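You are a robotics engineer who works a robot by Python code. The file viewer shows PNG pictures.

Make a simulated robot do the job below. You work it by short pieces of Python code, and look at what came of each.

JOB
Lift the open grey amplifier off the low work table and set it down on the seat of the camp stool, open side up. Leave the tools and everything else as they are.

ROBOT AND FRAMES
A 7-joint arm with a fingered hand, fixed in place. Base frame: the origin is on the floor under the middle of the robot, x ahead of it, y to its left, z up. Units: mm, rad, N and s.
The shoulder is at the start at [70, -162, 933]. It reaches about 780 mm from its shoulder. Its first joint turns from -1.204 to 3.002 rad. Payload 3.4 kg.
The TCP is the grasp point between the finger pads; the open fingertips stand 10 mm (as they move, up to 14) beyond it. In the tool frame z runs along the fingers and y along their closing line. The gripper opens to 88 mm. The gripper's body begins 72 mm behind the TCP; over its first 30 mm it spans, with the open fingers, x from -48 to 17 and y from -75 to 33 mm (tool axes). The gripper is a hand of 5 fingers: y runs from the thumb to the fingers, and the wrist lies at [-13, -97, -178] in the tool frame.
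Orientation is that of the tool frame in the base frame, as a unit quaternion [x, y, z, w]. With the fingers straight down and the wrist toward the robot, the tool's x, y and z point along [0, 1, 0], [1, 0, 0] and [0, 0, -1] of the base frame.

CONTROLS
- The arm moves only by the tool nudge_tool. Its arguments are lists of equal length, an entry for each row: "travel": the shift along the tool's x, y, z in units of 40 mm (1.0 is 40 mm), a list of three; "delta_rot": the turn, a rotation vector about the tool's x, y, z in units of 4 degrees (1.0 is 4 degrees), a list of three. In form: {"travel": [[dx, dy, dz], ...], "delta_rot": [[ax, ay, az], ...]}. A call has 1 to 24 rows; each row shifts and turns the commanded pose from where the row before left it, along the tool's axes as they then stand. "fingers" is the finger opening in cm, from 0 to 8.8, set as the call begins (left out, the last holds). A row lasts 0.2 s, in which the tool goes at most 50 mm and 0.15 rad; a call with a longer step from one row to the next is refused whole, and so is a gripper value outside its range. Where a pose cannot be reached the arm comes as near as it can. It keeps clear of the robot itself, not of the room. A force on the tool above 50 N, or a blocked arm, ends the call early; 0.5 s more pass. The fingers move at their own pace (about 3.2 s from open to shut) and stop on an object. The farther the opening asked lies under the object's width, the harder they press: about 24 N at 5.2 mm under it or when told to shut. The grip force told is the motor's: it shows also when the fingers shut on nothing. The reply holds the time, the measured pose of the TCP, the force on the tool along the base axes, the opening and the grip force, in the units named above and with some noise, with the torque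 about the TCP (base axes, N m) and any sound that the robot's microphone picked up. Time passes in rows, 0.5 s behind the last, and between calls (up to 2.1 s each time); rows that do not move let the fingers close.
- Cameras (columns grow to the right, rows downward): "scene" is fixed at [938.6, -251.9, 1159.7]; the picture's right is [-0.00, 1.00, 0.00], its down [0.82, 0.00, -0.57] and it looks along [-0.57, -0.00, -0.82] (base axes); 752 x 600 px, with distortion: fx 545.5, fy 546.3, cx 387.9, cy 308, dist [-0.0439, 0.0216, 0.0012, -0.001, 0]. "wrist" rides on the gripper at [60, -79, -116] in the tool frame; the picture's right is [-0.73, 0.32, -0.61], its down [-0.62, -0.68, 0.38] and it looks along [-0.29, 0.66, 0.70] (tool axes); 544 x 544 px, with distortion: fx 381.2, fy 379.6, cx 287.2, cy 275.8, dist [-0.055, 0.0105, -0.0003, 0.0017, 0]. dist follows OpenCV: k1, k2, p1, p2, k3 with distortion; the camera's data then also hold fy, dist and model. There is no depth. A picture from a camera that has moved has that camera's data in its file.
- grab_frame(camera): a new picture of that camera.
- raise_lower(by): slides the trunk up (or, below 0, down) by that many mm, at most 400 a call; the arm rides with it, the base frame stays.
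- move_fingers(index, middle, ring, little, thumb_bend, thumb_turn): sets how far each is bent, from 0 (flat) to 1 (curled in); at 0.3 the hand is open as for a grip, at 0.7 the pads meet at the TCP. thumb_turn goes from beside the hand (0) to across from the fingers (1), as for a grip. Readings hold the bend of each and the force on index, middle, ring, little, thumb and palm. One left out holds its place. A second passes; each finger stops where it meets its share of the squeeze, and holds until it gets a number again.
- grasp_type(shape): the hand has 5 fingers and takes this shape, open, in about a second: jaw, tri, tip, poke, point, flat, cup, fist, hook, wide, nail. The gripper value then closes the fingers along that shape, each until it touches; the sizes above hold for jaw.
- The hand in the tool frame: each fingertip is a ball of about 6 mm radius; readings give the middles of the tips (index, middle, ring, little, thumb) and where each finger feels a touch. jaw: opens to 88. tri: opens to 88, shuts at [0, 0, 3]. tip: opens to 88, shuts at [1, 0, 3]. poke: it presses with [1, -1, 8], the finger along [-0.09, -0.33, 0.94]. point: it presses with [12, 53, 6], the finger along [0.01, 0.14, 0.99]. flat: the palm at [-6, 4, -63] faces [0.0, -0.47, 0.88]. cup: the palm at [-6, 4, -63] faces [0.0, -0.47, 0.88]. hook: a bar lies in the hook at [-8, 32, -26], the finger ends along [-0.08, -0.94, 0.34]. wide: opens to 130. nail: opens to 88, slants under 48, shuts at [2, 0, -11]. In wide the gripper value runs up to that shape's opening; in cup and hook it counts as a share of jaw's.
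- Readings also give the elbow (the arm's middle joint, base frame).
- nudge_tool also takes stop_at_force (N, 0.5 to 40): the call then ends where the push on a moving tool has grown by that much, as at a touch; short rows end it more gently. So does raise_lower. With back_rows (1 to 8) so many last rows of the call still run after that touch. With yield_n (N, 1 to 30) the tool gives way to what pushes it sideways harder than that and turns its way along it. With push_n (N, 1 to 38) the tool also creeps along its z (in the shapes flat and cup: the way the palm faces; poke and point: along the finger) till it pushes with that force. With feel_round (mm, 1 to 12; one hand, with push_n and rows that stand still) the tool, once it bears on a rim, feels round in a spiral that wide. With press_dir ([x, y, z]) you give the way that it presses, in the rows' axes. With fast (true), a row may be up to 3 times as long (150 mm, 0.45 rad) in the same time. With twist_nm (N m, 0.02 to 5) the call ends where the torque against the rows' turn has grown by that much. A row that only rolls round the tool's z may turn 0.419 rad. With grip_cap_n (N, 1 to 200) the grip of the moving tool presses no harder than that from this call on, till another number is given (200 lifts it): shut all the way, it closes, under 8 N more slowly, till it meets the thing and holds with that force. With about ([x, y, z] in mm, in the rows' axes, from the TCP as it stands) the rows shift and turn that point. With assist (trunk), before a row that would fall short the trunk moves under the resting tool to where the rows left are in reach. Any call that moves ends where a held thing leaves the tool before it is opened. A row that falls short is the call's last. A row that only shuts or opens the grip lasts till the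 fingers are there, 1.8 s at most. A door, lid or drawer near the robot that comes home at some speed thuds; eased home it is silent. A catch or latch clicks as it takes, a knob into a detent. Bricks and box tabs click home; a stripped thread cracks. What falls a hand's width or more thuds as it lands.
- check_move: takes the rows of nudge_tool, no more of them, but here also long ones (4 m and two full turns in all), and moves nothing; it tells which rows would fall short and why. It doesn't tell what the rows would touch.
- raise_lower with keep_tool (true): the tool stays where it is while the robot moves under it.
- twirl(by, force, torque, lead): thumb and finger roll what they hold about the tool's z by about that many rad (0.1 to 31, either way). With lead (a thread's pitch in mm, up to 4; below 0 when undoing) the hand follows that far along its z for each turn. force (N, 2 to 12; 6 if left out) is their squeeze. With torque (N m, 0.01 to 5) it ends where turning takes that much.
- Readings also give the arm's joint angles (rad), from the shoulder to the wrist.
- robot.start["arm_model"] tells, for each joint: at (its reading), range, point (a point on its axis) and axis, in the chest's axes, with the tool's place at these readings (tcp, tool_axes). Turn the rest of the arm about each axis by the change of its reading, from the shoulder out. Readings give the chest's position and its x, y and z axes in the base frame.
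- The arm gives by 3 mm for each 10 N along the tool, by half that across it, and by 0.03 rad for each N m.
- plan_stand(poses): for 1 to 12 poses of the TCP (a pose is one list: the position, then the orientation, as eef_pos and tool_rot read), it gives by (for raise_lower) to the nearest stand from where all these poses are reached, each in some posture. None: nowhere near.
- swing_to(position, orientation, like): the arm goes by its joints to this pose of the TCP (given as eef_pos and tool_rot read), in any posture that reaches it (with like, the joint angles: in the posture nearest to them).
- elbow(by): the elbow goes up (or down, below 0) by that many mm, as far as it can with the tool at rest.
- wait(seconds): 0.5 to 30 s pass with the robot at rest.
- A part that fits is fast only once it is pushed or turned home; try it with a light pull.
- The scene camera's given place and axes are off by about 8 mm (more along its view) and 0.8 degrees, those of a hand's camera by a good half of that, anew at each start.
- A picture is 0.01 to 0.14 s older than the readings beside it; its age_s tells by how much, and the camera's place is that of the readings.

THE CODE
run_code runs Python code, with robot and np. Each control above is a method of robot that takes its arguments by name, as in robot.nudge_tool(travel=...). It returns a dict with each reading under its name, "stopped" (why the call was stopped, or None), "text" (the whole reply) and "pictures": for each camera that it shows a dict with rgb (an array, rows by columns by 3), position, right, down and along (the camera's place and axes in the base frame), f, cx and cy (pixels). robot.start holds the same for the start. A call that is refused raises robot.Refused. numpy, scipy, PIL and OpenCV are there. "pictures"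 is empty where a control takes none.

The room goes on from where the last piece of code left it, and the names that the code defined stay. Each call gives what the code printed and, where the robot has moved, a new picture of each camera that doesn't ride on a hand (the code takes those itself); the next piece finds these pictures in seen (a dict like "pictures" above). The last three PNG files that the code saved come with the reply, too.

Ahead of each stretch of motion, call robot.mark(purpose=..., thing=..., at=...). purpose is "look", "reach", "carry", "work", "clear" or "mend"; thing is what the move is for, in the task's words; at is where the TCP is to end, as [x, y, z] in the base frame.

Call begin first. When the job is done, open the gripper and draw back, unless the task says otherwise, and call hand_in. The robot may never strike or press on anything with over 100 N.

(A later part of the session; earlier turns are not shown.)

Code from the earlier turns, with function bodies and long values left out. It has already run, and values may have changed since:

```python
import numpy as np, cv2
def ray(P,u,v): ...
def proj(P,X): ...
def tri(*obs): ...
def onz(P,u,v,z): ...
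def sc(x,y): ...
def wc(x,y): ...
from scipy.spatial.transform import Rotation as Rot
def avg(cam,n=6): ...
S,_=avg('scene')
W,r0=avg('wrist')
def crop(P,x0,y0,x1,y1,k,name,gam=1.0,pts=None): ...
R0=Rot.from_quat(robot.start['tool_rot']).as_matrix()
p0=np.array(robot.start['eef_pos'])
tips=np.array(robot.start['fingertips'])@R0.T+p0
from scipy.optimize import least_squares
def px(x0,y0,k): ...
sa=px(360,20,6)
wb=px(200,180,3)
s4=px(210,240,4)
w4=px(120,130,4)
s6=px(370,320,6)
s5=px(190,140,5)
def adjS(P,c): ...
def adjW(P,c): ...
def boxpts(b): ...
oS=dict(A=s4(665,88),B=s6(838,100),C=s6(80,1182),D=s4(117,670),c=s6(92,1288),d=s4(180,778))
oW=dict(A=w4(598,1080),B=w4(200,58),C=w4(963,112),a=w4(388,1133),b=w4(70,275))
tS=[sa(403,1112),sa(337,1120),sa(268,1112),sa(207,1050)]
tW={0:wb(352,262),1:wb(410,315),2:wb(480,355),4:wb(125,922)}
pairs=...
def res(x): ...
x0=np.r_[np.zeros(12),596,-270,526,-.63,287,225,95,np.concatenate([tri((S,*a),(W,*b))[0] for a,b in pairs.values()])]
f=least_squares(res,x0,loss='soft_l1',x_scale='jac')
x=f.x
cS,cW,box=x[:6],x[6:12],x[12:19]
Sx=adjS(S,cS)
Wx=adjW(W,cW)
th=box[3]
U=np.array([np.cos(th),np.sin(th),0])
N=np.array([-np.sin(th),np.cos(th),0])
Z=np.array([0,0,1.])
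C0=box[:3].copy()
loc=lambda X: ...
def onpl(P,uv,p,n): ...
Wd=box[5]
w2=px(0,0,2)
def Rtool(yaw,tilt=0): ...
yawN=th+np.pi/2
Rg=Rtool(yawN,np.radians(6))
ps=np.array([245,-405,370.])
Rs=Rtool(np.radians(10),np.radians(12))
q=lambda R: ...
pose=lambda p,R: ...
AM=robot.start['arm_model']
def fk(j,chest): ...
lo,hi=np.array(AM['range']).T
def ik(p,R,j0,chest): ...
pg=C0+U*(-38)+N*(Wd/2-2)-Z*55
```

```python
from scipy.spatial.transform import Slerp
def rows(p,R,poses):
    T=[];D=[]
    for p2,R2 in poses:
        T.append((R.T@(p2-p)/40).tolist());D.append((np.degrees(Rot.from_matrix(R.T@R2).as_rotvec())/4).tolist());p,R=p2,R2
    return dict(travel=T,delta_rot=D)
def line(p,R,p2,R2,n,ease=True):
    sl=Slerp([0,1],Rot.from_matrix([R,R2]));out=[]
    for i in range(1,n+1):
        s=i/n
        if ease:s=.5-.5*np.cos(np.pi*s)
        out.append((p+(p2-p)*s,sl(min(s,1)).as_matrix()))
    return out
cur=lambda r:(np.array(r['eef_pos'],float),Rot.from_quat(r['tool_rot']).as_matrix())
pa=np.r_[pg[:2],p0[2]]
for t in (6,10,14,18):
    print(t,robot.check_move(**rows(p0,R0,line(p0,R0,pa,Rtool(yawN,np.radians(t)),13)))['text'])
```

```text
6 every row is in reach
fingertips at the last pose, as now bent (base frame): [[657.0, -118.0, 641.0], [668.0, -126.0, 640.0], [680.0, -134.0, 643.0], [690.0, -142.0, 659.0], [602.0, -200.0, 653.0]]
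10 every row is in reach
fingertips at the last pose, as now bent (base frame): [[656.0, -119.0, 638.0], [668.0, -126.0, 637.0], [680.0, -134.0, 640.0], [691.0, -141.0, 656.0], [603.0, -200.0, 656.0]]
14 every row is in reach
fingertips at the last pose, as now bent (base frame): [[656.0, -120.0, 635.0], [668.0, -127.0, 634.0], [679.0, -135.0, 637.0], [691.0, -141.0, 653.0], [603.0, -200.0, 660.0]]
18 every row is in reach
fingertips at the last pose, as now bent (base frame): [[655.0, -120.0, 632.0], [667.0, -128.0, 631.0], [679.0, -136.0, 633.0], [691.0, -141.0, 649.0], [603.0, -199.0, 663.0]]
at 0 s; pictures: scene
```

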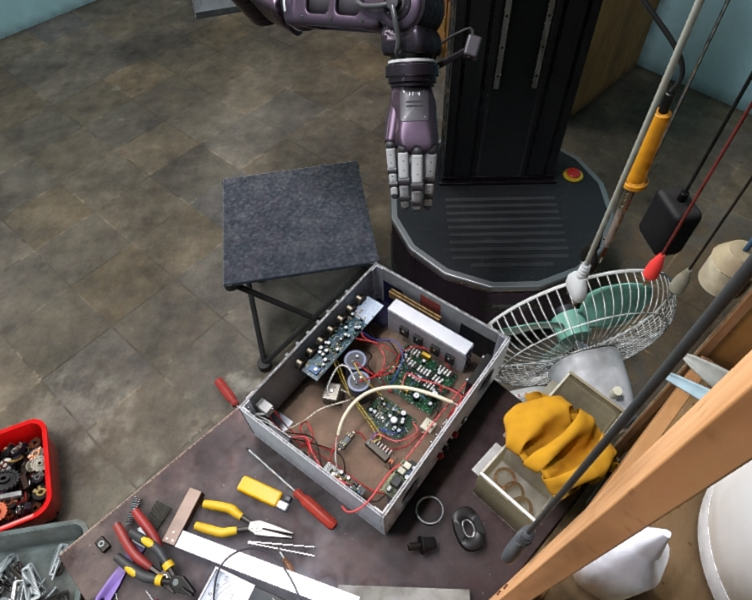

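```python
Rg=Rtool(yawN,np.radians(8))
robot.mark(purpose='reach',thing='open grey amplifier',at=pg.tolist())
r=robot.nudge_tool(**rows(p0,R0,line(p0,R0,pa,Rg,13)),fingers=3.6)
print(r['text'])
W1,_=avg('wrist',3);S1,_=avg('scene',3);r1=r
W1x=adjW(W1,cW);bp=np.array(list(boxpts(box).values()))
rim=np.array([C0+U*u+N*(Wd/2-2) for u in(-78,-58,-38,-18,2)])
crop(W1,0,0,544,544,2,'w1.png',.7,proj(W1x,np.r_[bp[[1,2]],rim]))
crop(S1,300,200,620,520,3,'s1.png',.8)
```

```text
time_s: 3.1
eef_pos: [632.9, -161.0, 648.0]
tool_rot: [0.312, 0.948, -0.066, -0.022]
force: [-0.5, 0.2, -0.2]
wrist_torque: [0.03, -0.01, 0.01]
grip_width: 35.9
finger_force: 0.0
shape: jaw
bend: [0.54, 0.54, 0.53, 0.53, 0.53, 1.0]
finger forces: [0.0, 0.1, 0.0, 0.0, 0.0, 0.0]
fingertips: [[4.7, 23.9, 2.9], [-8.2, 24.4, 3.2], [-23.1, 24.2, 0.3], [-36.1, 26.3, -10.2], [-0.4, -23.6, 1.8]]
joint angles: [1.147, 0.435, -0.89, 0.869, 1.279, -1.269, -0.696]
elbow: [339.5, -269.8, 831.0]
joints allow a turn about the tool's z of: [2.094, -0.175]
trunk travel left (down, up): [-419.0, 521.0]
chest position: [0.8, -1.3, 932.9]
chest axes: [[1.0, 0.0, -0.0012], [0.0, 1.0, 0.0015], [0.0012, -0.0015, 1.0]]
at 3 s; pictures: scene, w1.png, s1.png
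```

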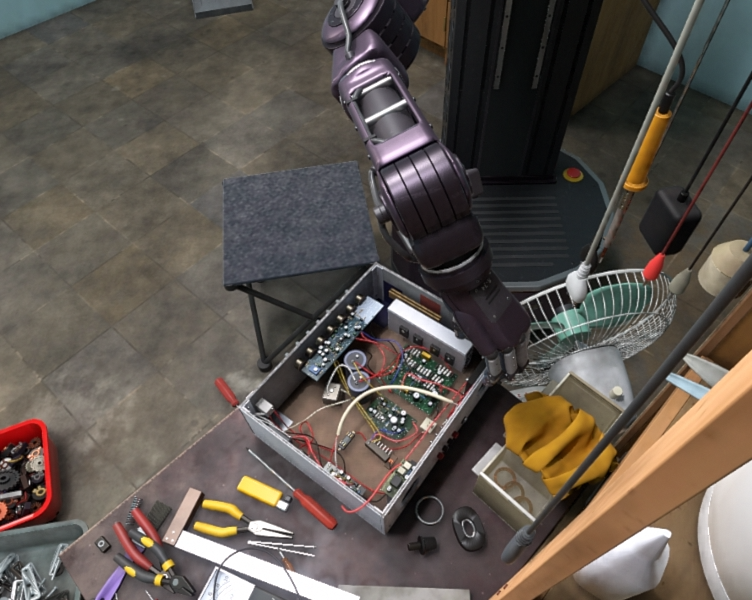

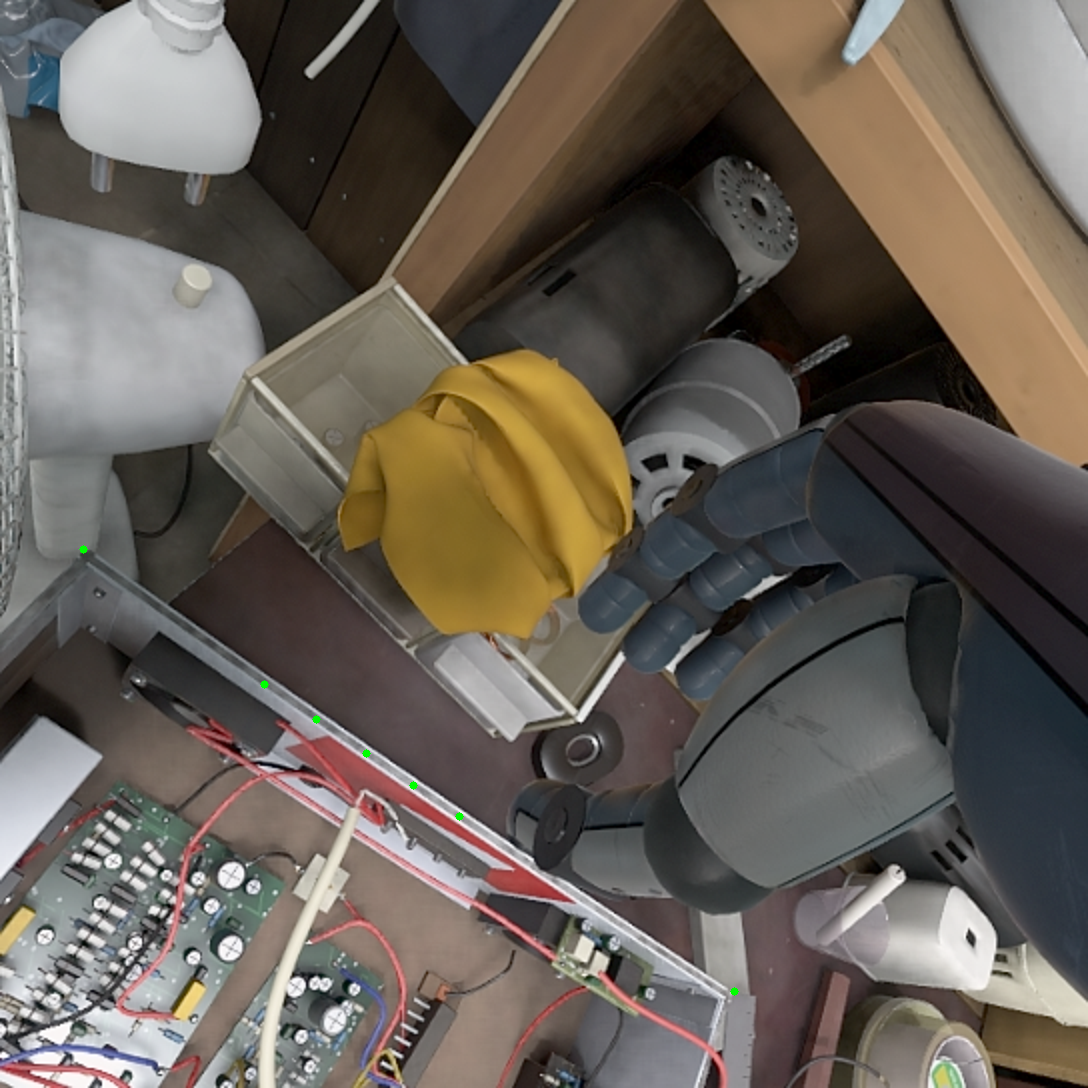

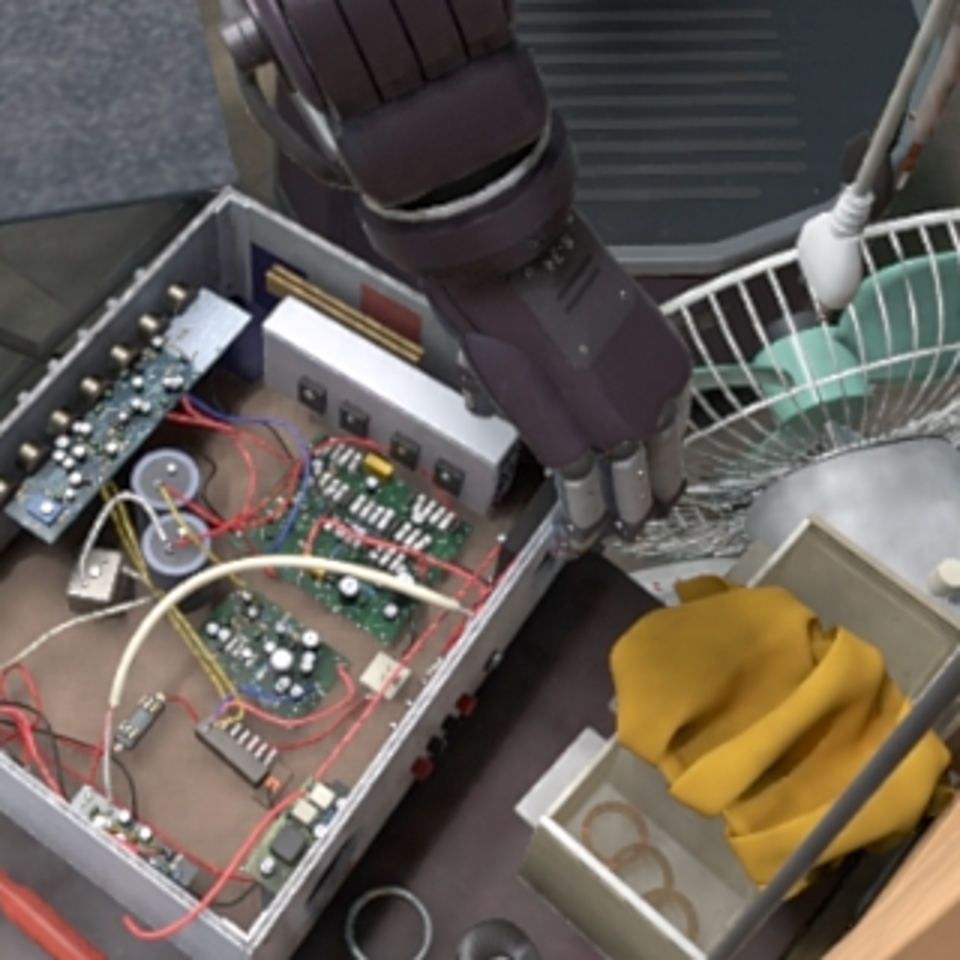

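```python
S1x=adjS(S1,cS);s3=px(300,200,3)
for n_,a,b in [('plug',s3(830,260),w2(160,105)),('cloth1',s3(610,655),w2(425,620)),('cloth2',s3(680,585),w2(343,545)),('cloth3',s3(665,775),w2(527,637)),('handle',s3(517,808),w2(512,738)),('cream',s3(460,607),w2(355,810))]:
    X,e=tri((S1x,*a),(W1x,*b));print(n_,X,loc(X),e)
for n_,a,b in [('fan',w4(487,178),w2(262,758)),('fan0',w4(314,168),w2(133,660)),('B',w4(200,58),w2(85,551)),('C',w4(963,112),w2(730,992)),('blk',w4(703,180),w2(475,885))]:
    X,e=tri((Wx,*a),(W1x,*b));print(n_,X,loc(X),e)
p1,R1=cur(r1)
for n_,uv,xx in [('iDIP',w2(628,545),13),('iPIP',w2(695,487),16),('tIP',w2(557,822),9),('tMCP',w2(712,840),2),('tbase',w2(925,670),3)]:
    print(n_,R1.T@(onpl(W1x,uv,p1+R1[:,0]*xx,R1[:,0])-p1))
# outlines on the plane of the thumb
for uv in [(680,765),(700,710),(740,660),(790,620),(850,588),(910,575)]:
    print('thenar',uv,R1.T@(onpl(W1x,w2(*uv),p1+R1[:,0]*8,R1[:,0])-p1))
crop(W1,230,180,544,500,4,'w1h.png',.5)
```

```text
plug [552.9 -37.2 639.6] [-175.3  163.2  117.6] [0.6, 0.6]
cloth1 [ 660.7 -114.6  511.5] [-42.6 164.6 -10.5] [2.0, 2.0]
cloth2 [629.9 -84.1 512. ] [-85.5 171.  -10. ] [1.2, 1.2]
cloth3 [ 710.5 -108.3  504.5] [ -6.2 199.2 -17.5] [8.8, 8.8]
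handle [ 713.6 -156.6  476.7] [ 24.9 162.1 -45.3] [0.1, 0.1]
cream [ 634.4 -177.9  503.9] [-26.3  98.1 -18.1] [0.9, 0.9]
fan [ 603.3 -158.9  505.1] [-62.6  94.9 -16.9] [0.2, 0.2]
fan0 [ 564.1 -126.7  505.1] [-113.3   97.7  -16.9] [0.3, 0.3]
B [548.7 -96.2 521.8] [-143.7  113.1   -0.2] [0.4, 0.4]
C [ 776.7 -265.8  523.8] [140.4 111.6   1.8] [0.2, 0.2]
blk [ 681.9 -209.8  495.8] [ 30.8 100.5 -26.2] [1.4, 1.4]
iDIP [ 13.   26.2 -18.1]
iPIP [ 16.   26.5 -39.6]
tIP [  9.  -33.1 -23.8]
tMCP [  2.  -35.1 -48.8]
tbase [  3.  -19.  -77.3]
thenar (680, 765) [  8.  -27.6 -46.4]
thenar (700, 710) [  8.  -19.1 -47.4]
thenar (740, 660) [  8.  -12.3 -52.8]
thenar (790, 620) [  8.   -8.3 -60.6]
thenar (850, 588) [  8.   -6.8 -69.8]
thenar (910, 575) [  8.   -8.8 -78.3]
at 3 s; pictures: w1h.png
```

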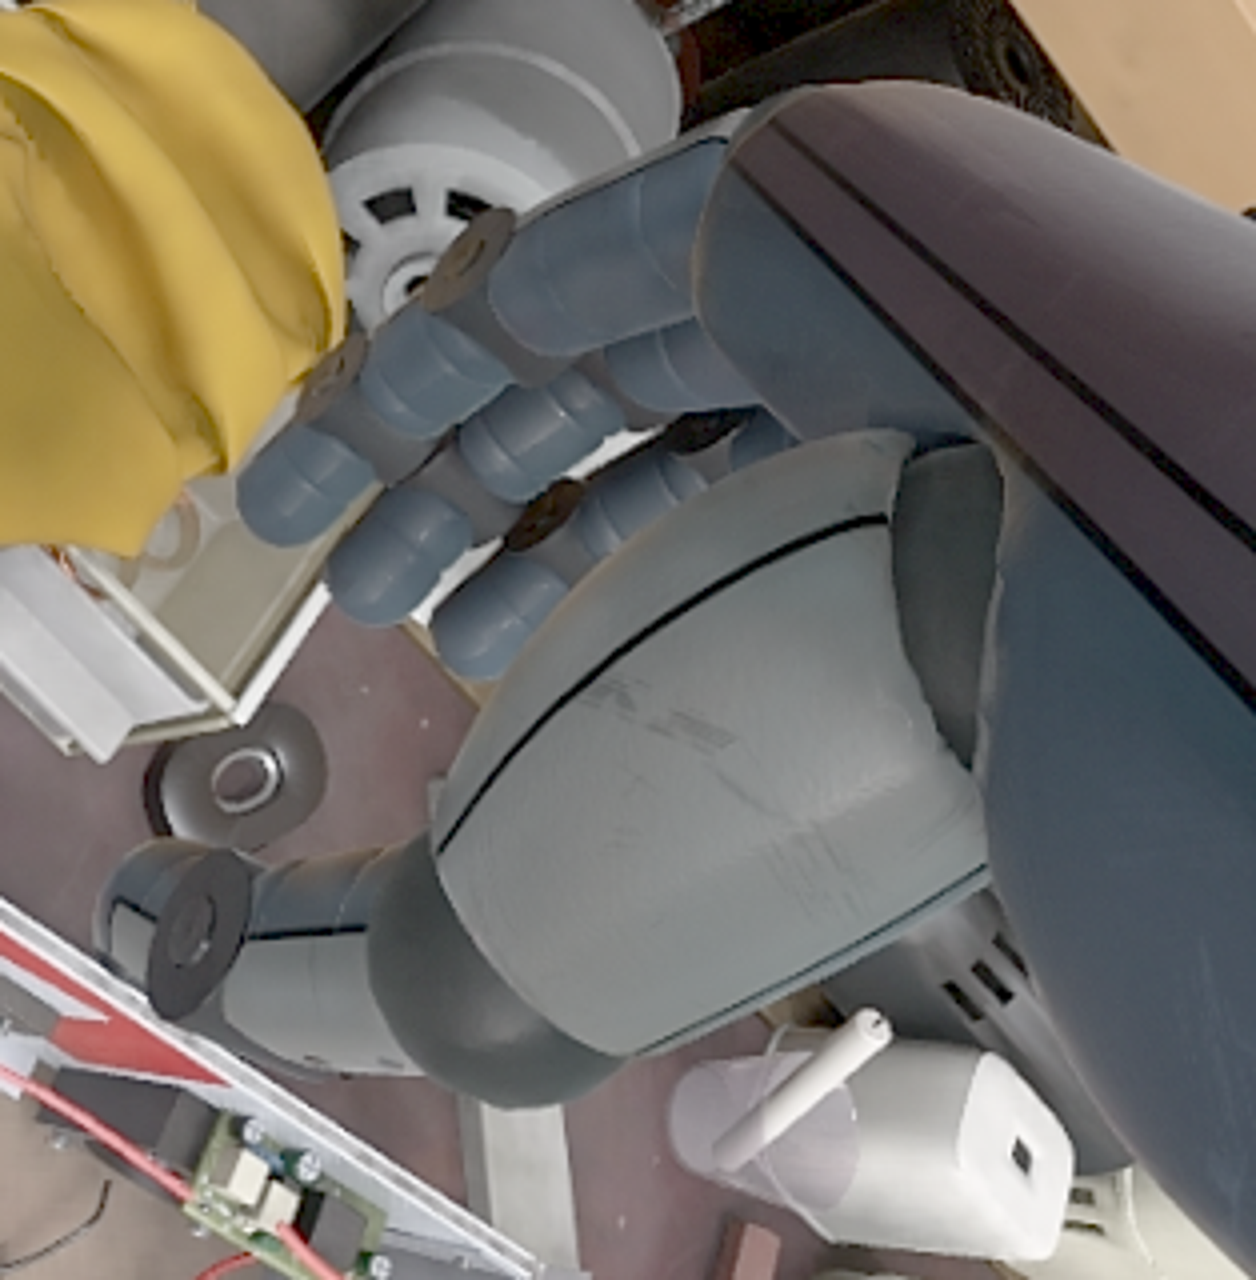

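```python
r=robot.raise_lower(by=-112);print(r['eef_pos'],r['force'],loc(np.array(r['eef_pos'])))
W2=robot.grab_frame(camera='wrist')['pictures']['wrist']
l=loc(np.array(r['eef_pos']))
if abs(l[1]-111)<5 and not r['stopped']:
    r=robot.raise_lower(by=float(-63-l[2]),stop_at_force=4)
print(r['text'],loc(np.array(r['eef_pos'])))
W3,_=avg('wrist',3);S3,_=avg('scene',3)
crop(W2,0,0,544,544,2,'w2.png',.7,proj(adjW(W2,cW),rim))
crop(W3,0,0,544,544,2,'w3.png',.7,proj(adjW(W3,cW),rim))
crop(S3,300,240,620,560,3,'s3.png',.7)
```

```text
[633.1, -160.6, 534.8] [-0.8, -0.3, 0.7] [-37.6 111.2  12.8]
time_s: 10.4
eef_pos: [633.3, -160.8, 458.9]
tool_rot: [0.313, 0.947, -0.065, -0.022]
force: [-1.3, -0.7, 0.2]
wrist_torque: [0.03, 0.0, -0.02]
grip_width: 35.8
finger_force: 0.1
shape: jaw
bend: [0.54, 0.54, 0.53, 0.53, 0.54, 1.0]
finger forces: [0.0, 0.0, 0.0, 0.1, 1.8, 0.0]
fingertips: [[4.7, 23.9, 2.9], [-8.2, 24.4, 3.2], [-23.1, 24.2, 0.3], [-36.1, 26.3, -10.2], [-0.4, -25.6, 2.9]]
touch: [-, -, -, -, [1.0, -25.2, -28.7]]
joint angles: [1.147, 0.436, -0.897, 0.864, 1.286, -1.26, -0.7]
elbow: [343.4, -274.3, 640.6]
trunk travel left (down, up): [-232.0, 708.0]
chest position: [1.7, -0.4, 747.4]
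chest axes: [[1.0, 0.0, -0.001], [0.0, 1.0, 0.0017], [0.001, -0.0017, 1.0]] [-37.3 111.2 -63.1]
at 10 s; pictures: scene, w2.png, w3.png, s3.png
```

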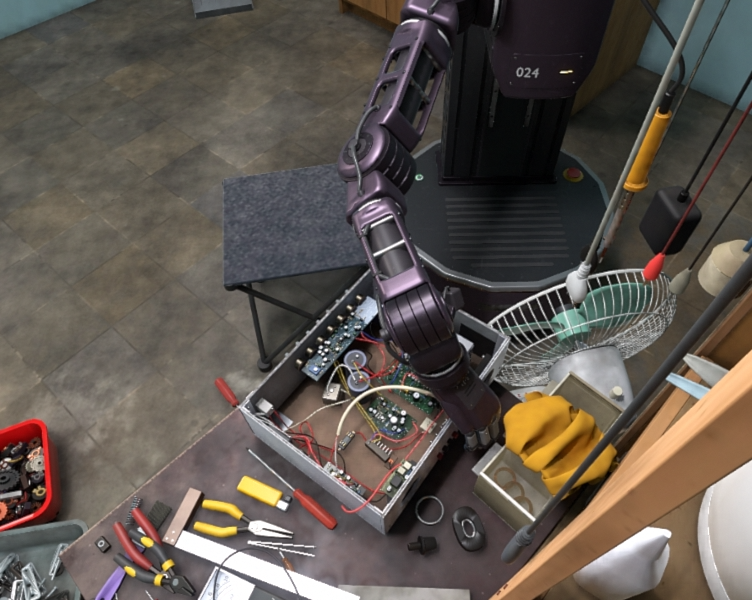

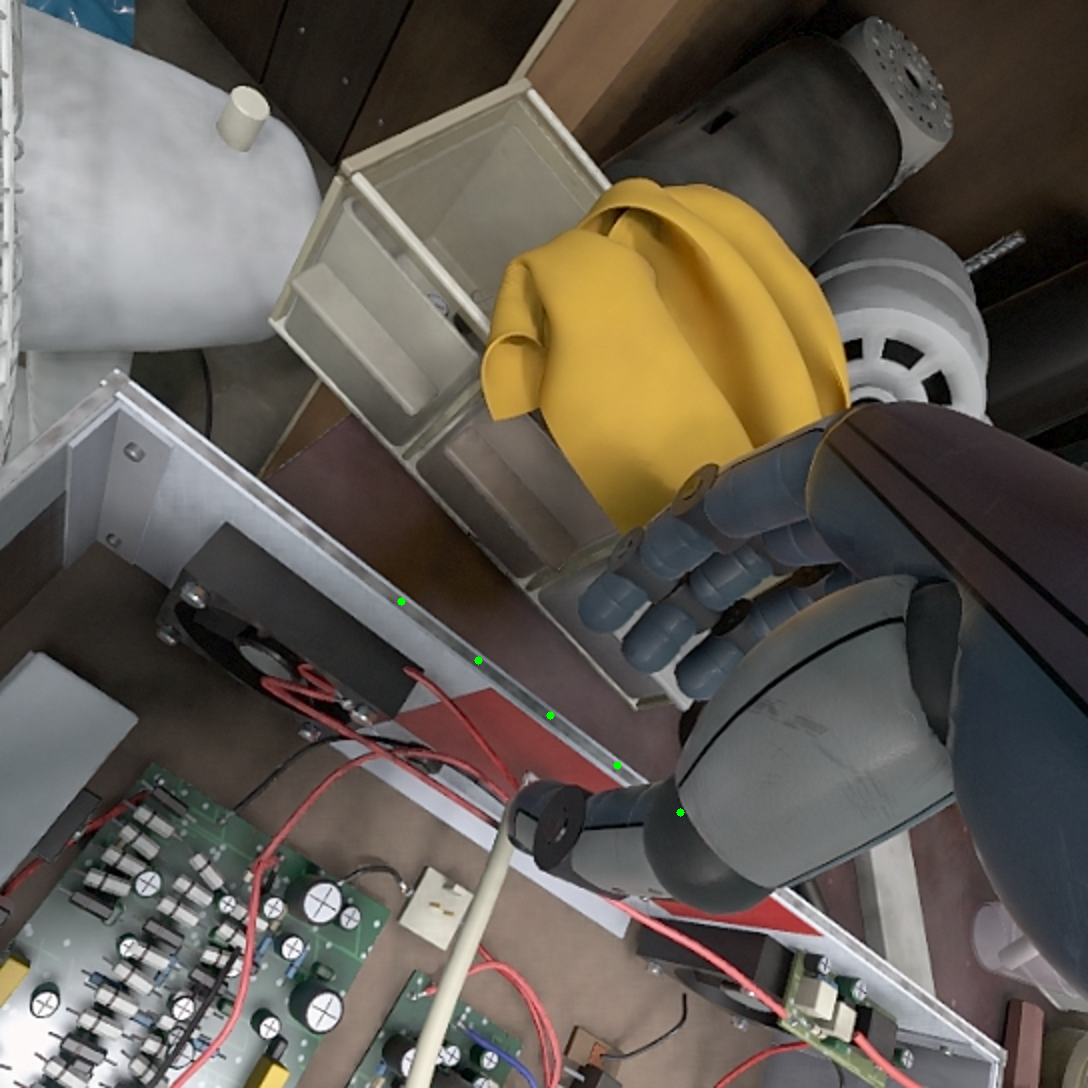

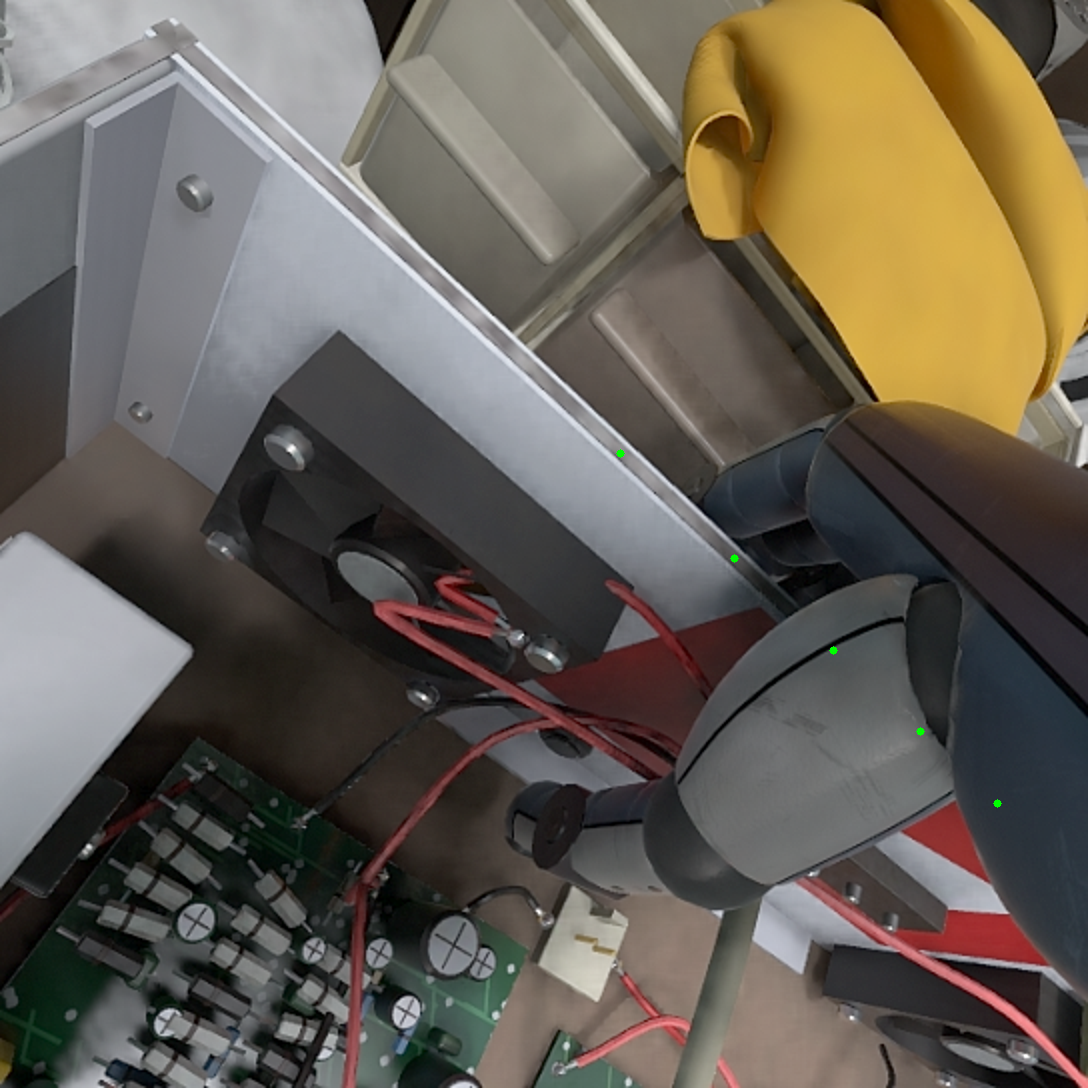

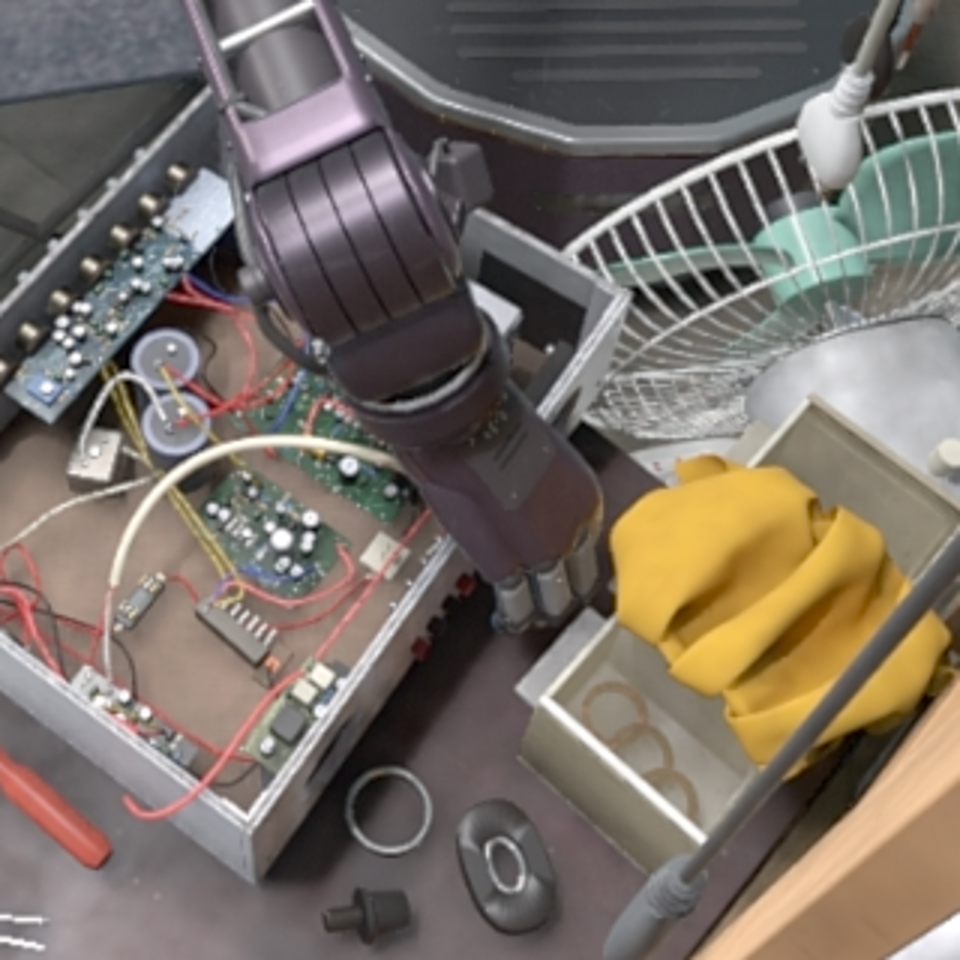

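```python
p,R=cur(r)
robot.mark(purpose='reach',thing='open grey amplifier',at=(p-Z*5).tolist())
r=robot.nudge_tool(**rows(p,R,line(p,R,p-Z*5,R,2,False)),stop_at_force=4)
print(r['text'],loc(np.array(r['eef_pos'])))
r=robot.nudge_tool(travel=[[0,0,0]]*4,delta_rot=[[0,0,0]]*4,fingers=0)
print(r['text'],loc(np.array(r['eef_pos'])))
W4,_=avg('wrist',3);S4,_=avg('scene',3);r4=r
crop(W4,0,0,544,544,2,'w4.png',.7,proj(adjW(W4,cW),rim))
crop(S4,220,240,620,560,3,'s4.png',.7,proj(Sx,bp))
```

```text
time_s: 11.3
eef_pos: [633.1, -160.7, 453.7]
tool_rot: [0.314, 0.947, -0.065, -0.021]
force: [-1.9, -3.1, 1.1]
wrist_torque: [0.09, -0.05, 0.0]
grip_width: 36.3
finger_force: 0.2
shape: jaw
bend: [0.54, 0.54, 0.53, 0.53, 0.53, 1.0]
finger forces: [0.0, 0.4, 0.1, 0.1, 3.3, 0.0]
fingertips: [[4.7, 23.9, 2.9], [-8.2, 24.4, 3.2], [-23.1, 24.2, 0.3], [-36.1, 26.3, -10.2], [-0.4, -25.6, 2.9]]
touch: [-, [-11.5, 49.6, -29.4], -, -, [0.6, -28.0, -34.0]]
joint angles: [1.141, 0.428, -0.895, 0.848, 1.285, -1.248, -0.712]
elbow: [340.4, -271.7, 642.1]
joints allow a turn about the tool's z of: [2.094, -0.175]
trunk travel left (down, up): [-232.0, 708.0]
chest position: [1.5, -0.5, 747.4]
chest axes: [[1.0, -0.0002, -0.0007], [0.0002, 1.0, 0.0018], [0.0007, -0.0018, 1.0]] [-37.5 111.2 -68.3]
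time_s: 14.6
eef_pos: [633.4, -159.7, 453.5]
tool_rot: [0.312, 0.949, -0.048, -0.014]
force: [1.6, -1.7, -2.5]
mean force: [-0.64, -1.09, 0.14]
wrist_torque: [1.09, -0.88, 0.16]
grip_width: 6.4
finger_force: 24.0
shape: jaw
bend: [0.68, 0.7, 0.7, 0.7, 0.61, 1.0]
finger forces: [17.0, 9.8, 4.2, 3.4, 33.0, 0.0]
fingertips: [[6.4, 6.0, 4.6], [-7.8, 5.5, 3.9], [-23.2, 5.0, 0.0], [-36.0, 7.6, -9.8], [2.9, -6.6, -2.5]]
touch: [[6.5, 3.4, 4.5], [-9.1, 2.1, 4.4], [-26.7, 5.7, -4.1], [-36.5, 5.2, -9.0], [1.6, -22.8, -36.0]]
joint angles: [1.117, 0.449, -0.878, 0.887, 1.3, -1.225, -0.717]
elbow: [334.5, -276.7, 637.5]
joints allow a turn about the tool's z of: [2.269, -0.175]
trunk travel left (down, up): [-232.0, 708.0]
chest position: [1.7, -2.3, 746.1]
chest axes: [[1.0, -0.0001, -0.0021], [0.0001, 1.0, 0.0022], [0.0021, -0.0022, 1.0]] [-37.9 112.1 -68.5]
at 15 s; pictures: scene, w4.png, s4.png
```

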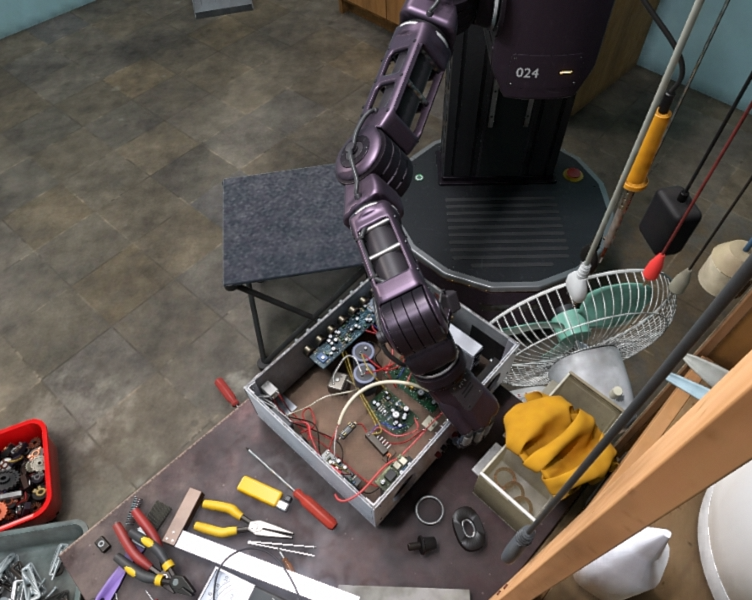

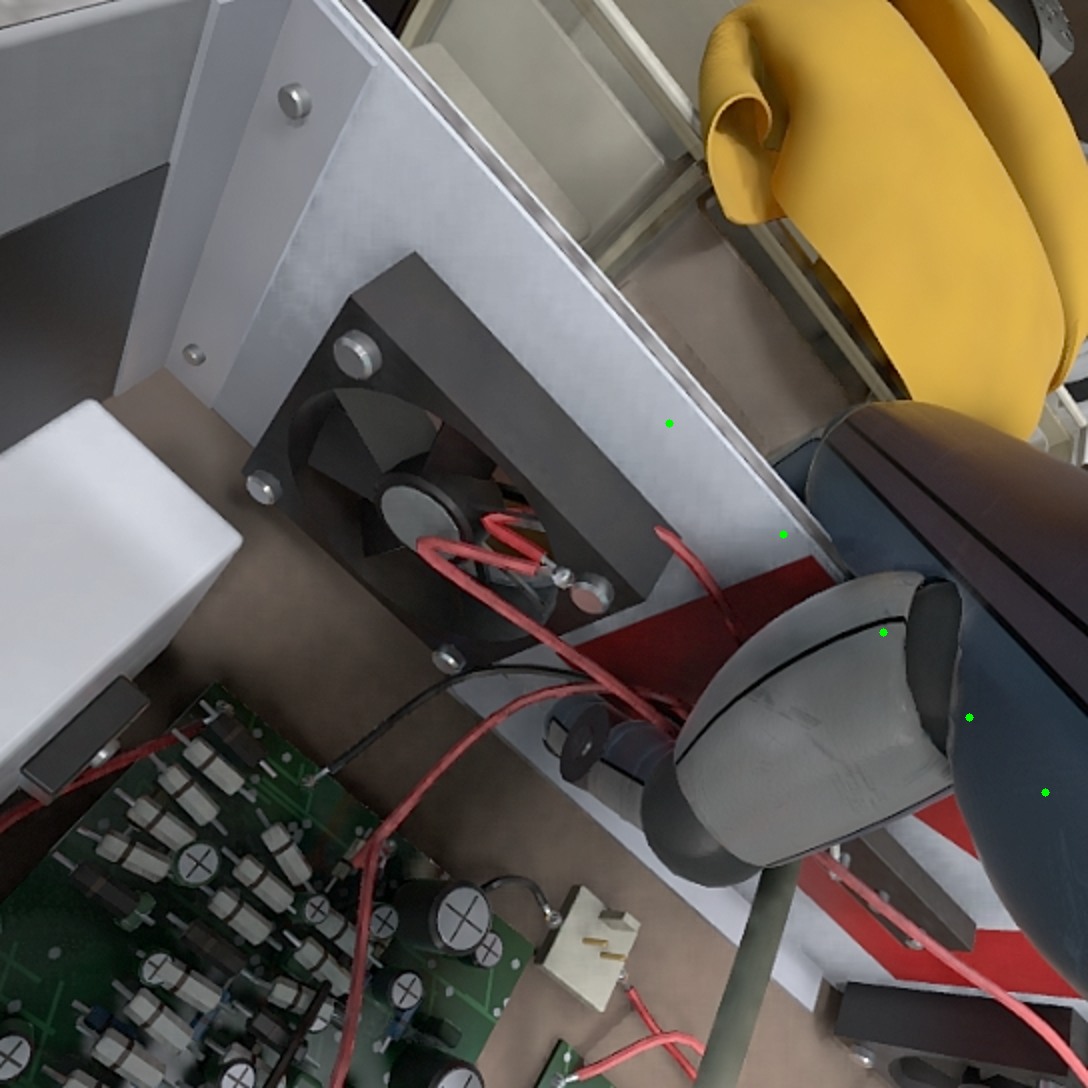

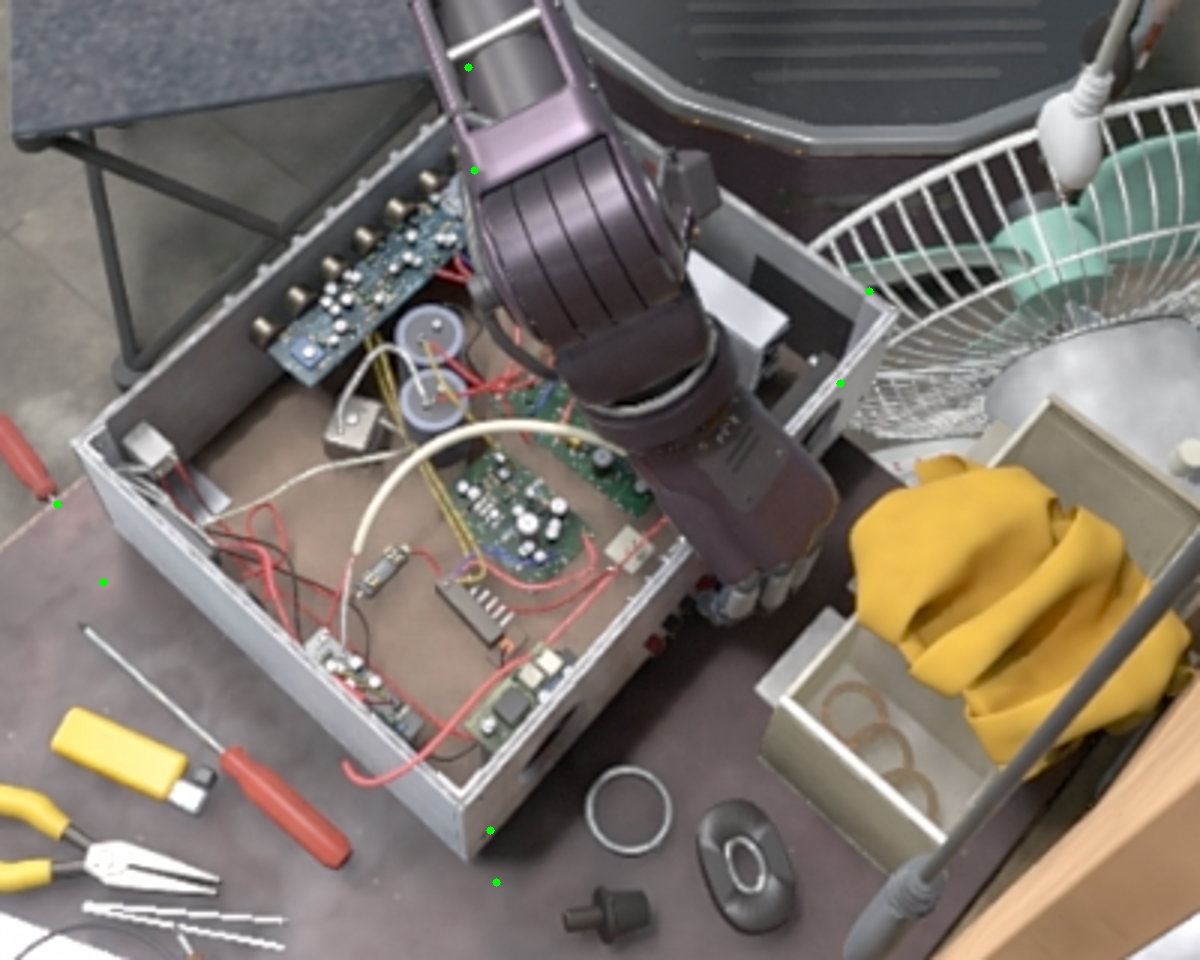

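```python
F2=[(225,521),(193,595),(361,713),(168,634),(134,452),(114,540),(138,719),(322,902),(147,884)]
F3=[(339,330),(287,448),(546,654),(223,546),(194,192),(140,411),(193,652),(453,945),(197,921)]
F4=[(416,252),(357,354),(592,594),(262,487),(294,101),(194,354),(243,540),(463,918),(198,862)]
FL=[]
for a,b in zip(F2,F3):
    X,e=tri((adjW(W2,cW),*w2(*a)),(adjW(W3,cW),*w2(*b)));FL.append(loc(X));print(loc(X),e)
FL=np.array(FL);BL={k:loc(v) for k,v in boxpts(box).items()};RB0=np.stack([U,N,Z],1)
def fitbox(obs,pb,Rb):
    def rs(x):
        R=Rb@Rot.from_rotvec(x[3:]).as_matrix()
        return np.concatenate([(proj(P,np.array(L)@R.T+pb+x[:3])-np.array(uv)).ravel() for P,L,uv in obs])
    f=least_squares(rs,np.zeros(6),loss='soft_l1',x_scale='jac')
    R=Rb@Rot.from_rotvec(f.x[3:]).as_matrix()
    print('rms',round(np.sqrt(np.mean(f.fun**2)),2),'pos',pb+f.x[:3],'yaw,pitch,roll',Rot.from_matrix(R).as_euler('ZYX',degrees=True))
    return pb+f.x[:3],R
c3=px(220,240,3)
ow=(adjW(W4,cW),FL,[w2(*a) for a in F4]);os_=(Sx,[BL[k] for k in 'BCDc'],[c3(897,309),c3(460,805),c3(70,443),c3(468,860)])
fitbox([ow],C0,RB0);fitbox([os_],C0,RB0);pb,Rb=fitbox([ow,os_],C0,RB0)
print({k:pb+Rb@v for k,v in BL.items()})
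p4,R4=cur(r4);Rhb=R4.T@Rb;phb=R4.T@(pb-p4);print(phb,Rb.T@(p4-pb))
```

```text
[-112.5  108.1  -14.3] [1.0, 1.0]
[-107.9   93.6  -18.3] [1.0, 1.0]
[-68.5  92.3 -15.2] [0.6, 0.6]
[-108.    93.3  -56.7] [1.0, 1.0]
[-133.1  107.6  -12.2] [1.0, 1.0]
[-133.2  107.4  -68.5] [1.0, 1.0]
[-101.2   69.6  -19.5] [0.8, 0.8]
[-44.9  61.8 -50.2] [0.3, 0.3]
[-80.2  48.3 -43.5] [0.7, 0.7]
rms 1.76 pos [ 586.3 -268.   522.3] yaw,pitch,roll [-42.7   0.7  -0.2]
rms 0.2 pos [ 589.5 -265.3  524.7] yaw,pitch,roll [-42.1  -0.4  -0.3]
rms 1.66 pos [ 587.4 -267.7  521.2] yaw,pitch,roll [-42.3   0.9  -0.1]
{'A': array([ 404.6, -254.1,  523.7]), 'B': array([556.7, -86.9, 523.4]), 'C': array([ 770.3, -281.2,  518.8]), 'D': array([ 618.2, -448.4,  519.1]), 'a': array([ 403.5, -253.3,  436.6]), 'b': array([555.6, -86.1, 436.3]), 'c': array([ 769.1, -280.3,  431.7]), 'd': array([ 617.1, -447.5,  432. ])}
[ -27.3 -120.4  -55.9] [-37.6 110.9 -68.2]
at 15 s; pictures: none, as the robot has not moved
```

```python
robot.mark(purpose='carry',thing='open grey amplifier',at=[240,-395,357])
pc,Rc=p4.copy(),Rg.copy()
tgt=pc+Z*45-N*6
P=line(pc,Rc,tgt,Rc,7)
r=robot.nudge_tool(**rows(pc,Rc,P));pc=tgt
print(r['text'])
W5,_=avg('wrist',3);S5,_=avg('scene',3);r5=r
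p5,R5=cur(r5)
pb,Rb=fitbox([os_],C0,RB0);Rhb=R4.T@Rb;phb=R4.T@(pb-p4)
def corners(p,R): return np.array([p+R@(phb+Rhb@v) for v in BL.values()])
crop(W5,0,0,544,544,2,'w5.png',.7,[w2(*a) for a in F4])
crop(S5,220,240,620,560,3,'s5.png',.7,proj(Sx,corners(p5,R5)))
```

```text
time_s: 17.2
eef_pos: [626.7, -165.4, 500.9]
tool_rot: [0.312, 0.948, -0.065, -0.021]
force: [0.3, -1.0, -13.5]
wrist_torque: [1.18, -0.97, -0.06]
grip_width: 3.3
finger_force: 23.9
shape: jaw
bend: [0.63, 0.69, 0.71, 0.71, 0.63, 1.0]
finger forces: [20.8, 9.7, 4.7, 0.1, 34.0, 0.0]
fingertips: [[5.0, 7.7, 4.4], [-9.9, 5.2, 5.4], [-22.5, 3.8, 0.5], [-34.5, 4.6, -10.5], [2.7, -5.2, -2.2]]
touch: [[5.3, 5.0, 4.9], [-8.3, 2.5, 5.6], [-26.1, 3.4, -1.4], -, [2.2, -21.3, -35.2]]
joint angles: [1.311, 0.548, -1.145, 0.993, 1.497, -1.251, -0.588]
elbow: [341.6, -300.5, 673.8]
joints allow a turn about the tool's z of: [2.094, -0.349]
trunk travel left (down, up): [-218.0, 722.0]
chest position: [1.6, -1.5, 732.1]
chest axes: [[1.0, 0.0, -0.0029], [0.0, 1.0, 0.0025], [0.0029, -0.0025, 1.0]]
rms 0.2 pos [ 589.5 -265.3  524.7] yaw,pitch,roll [-42.1  -0.4  -0.3]
at 18 s; pictures: scene, w5.png, s5.png
```

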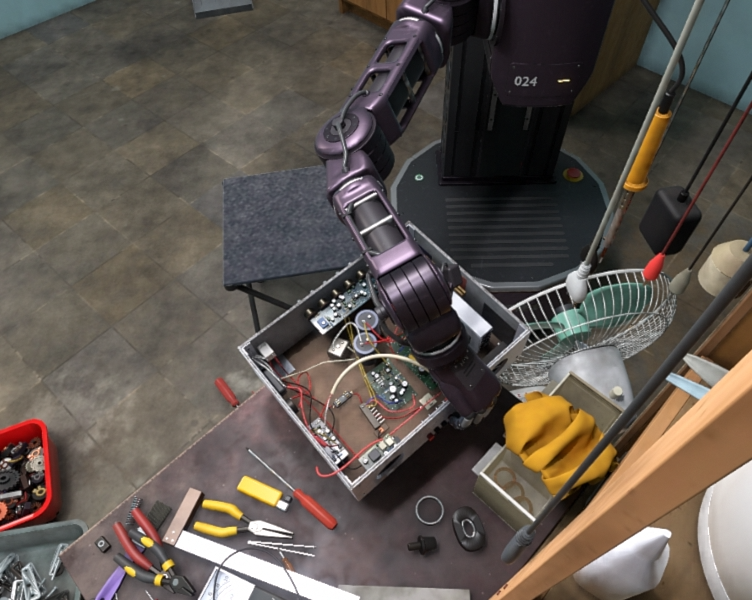

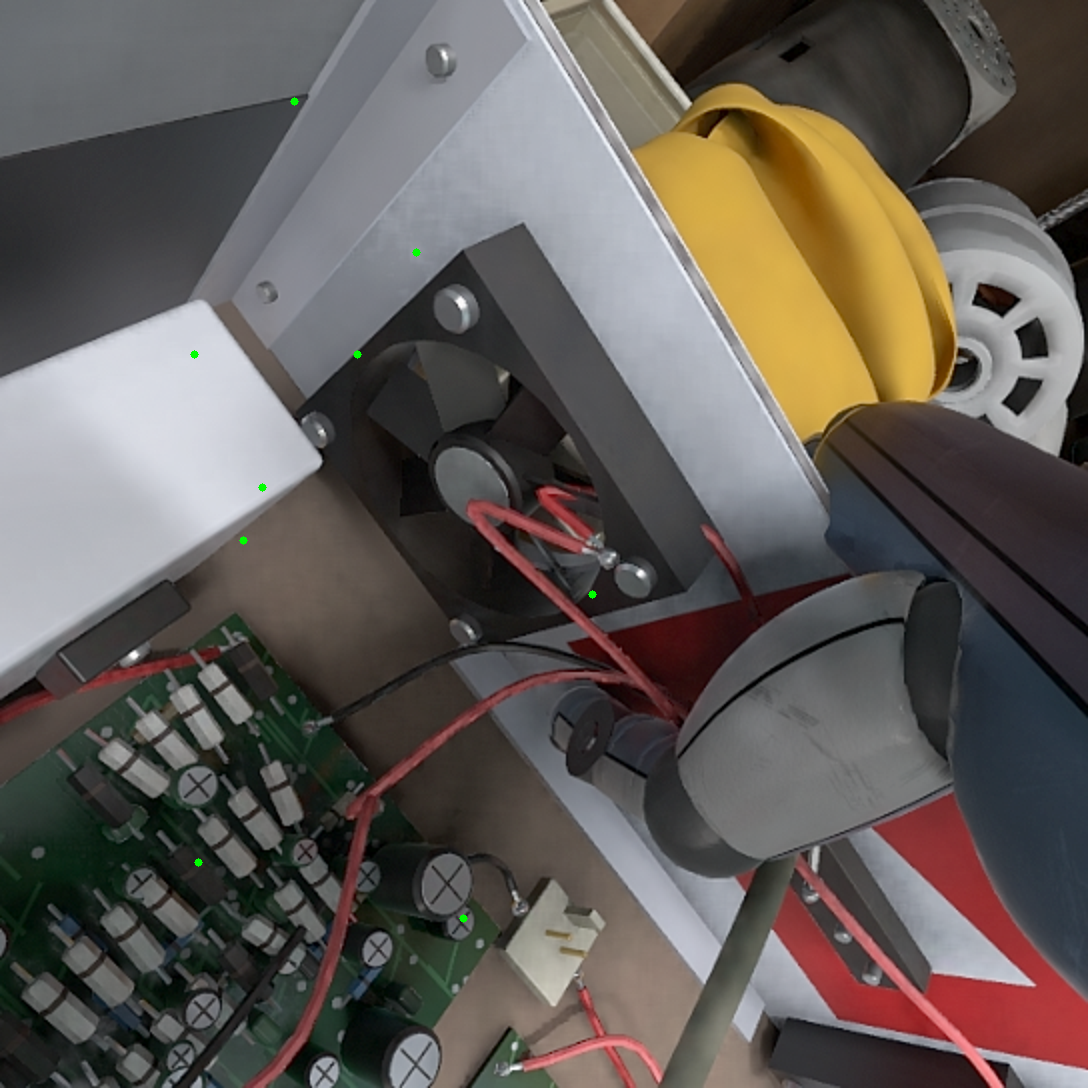

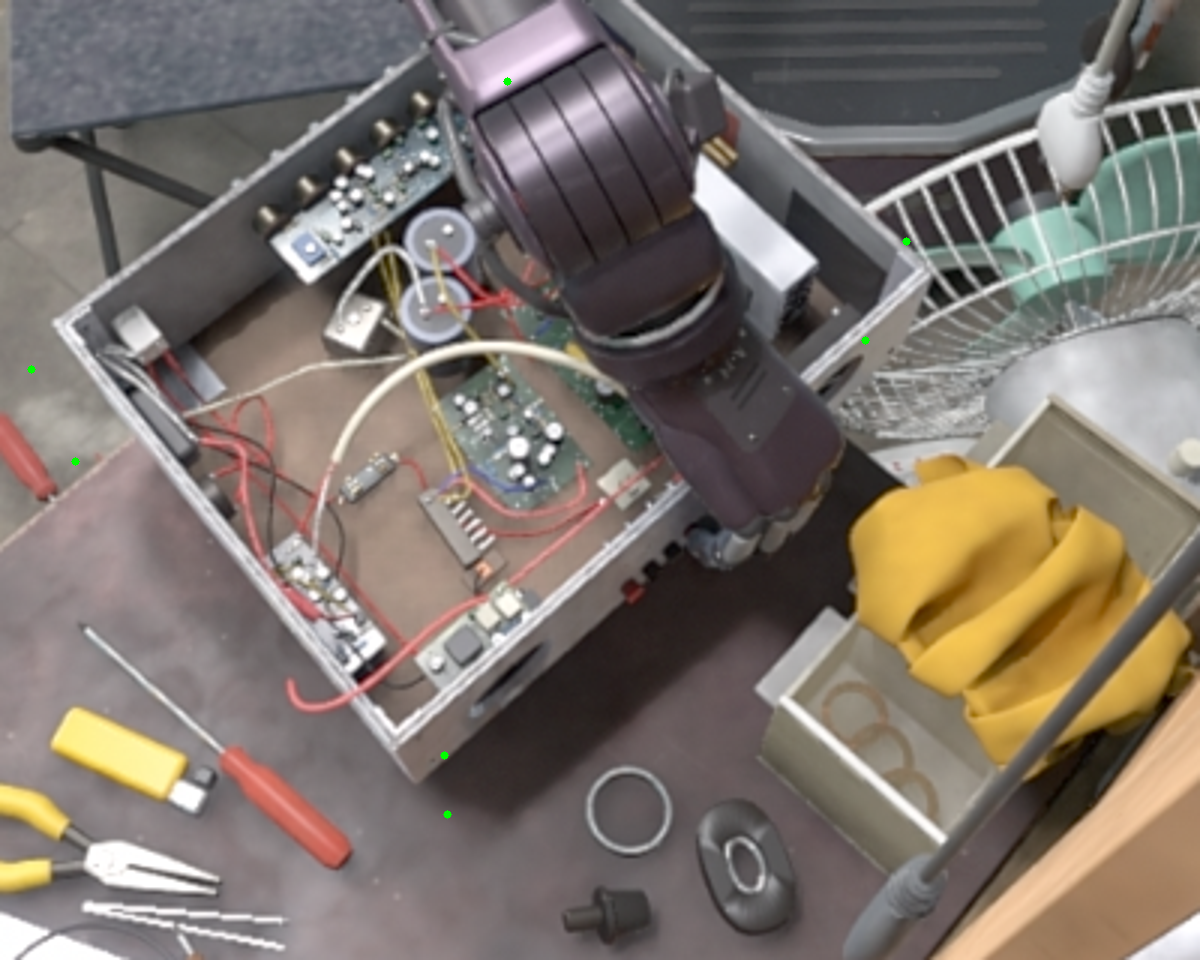

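```python
F5=[(524,224),(456,308),(635,577),(316,430),(441,60),(266,293),(324,462),(445,884),(197,785)]
ow=(adjW(W5,cW),FL,[w2(*a) for a in F5]);os_=(Sx,[BL[k] for k in 'ABCDc'],[np.array([409,222.5]),c3(930,268),c3(397,740),c3(55,320),c3(415,782)])
fitbox([ow],pb,Rb);pb,Rb=fitbox([os_],pb,Rb)
print({k:pb+Rb@v for k,v in BL.items()})
Rhb=R5.T@Rb;phb=R5.T@(pb-p5);print(phb,Rb.T@(p5-pb))
np.set_printoptions(precision=3);print(Rb.T@R5);np.set_printoptions(precision=1)
W6,_=avg('wrist',3);S6,_=avg('scene',3)
crop(W6,0,0,544,544,2,'w6.png',.7,[w2(*a) for a in F5])
crop(S6,200,200,560,520,3,'s6.png',.7,proj(Sx,corners(p5,R5)))
```

```text
rms 3.09 pos [ 573.3 -268.9  570.8] yaw,pitch,roll [-50.8   6.   -3.2]
rms 0.07 pos [ 577.3 -264.4  571.3] yaw,pitch,roll [-49.5   4.   -3.9]
{'A': array([ 398.3, -228.5,  589. ]), 'B': array([569. , -81.2, 573.7]), 'C': array([ 756.2, -300.2,  553.7]), 'D': array([ 585.5, -447.5,  569. ]), 'a': array([ 389.9, -227.8,  502.3]), 'b': array([560.6, -80.5, 487. ]), 'c': array([ 747.8, -299.5,  467. ]), 'd': array([ 577.1, -446.8,  482.3])}
[ -19.1 -117.6  -54.9] [-38.1 106.6 -66.2]
[[-0.972 -0.214  0.1  ]
 [-0.221  0.973 -0.065]
 [-0.083 -0.085 -0.993]]
at 18 s; pictures: w6.png, s6.png
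```

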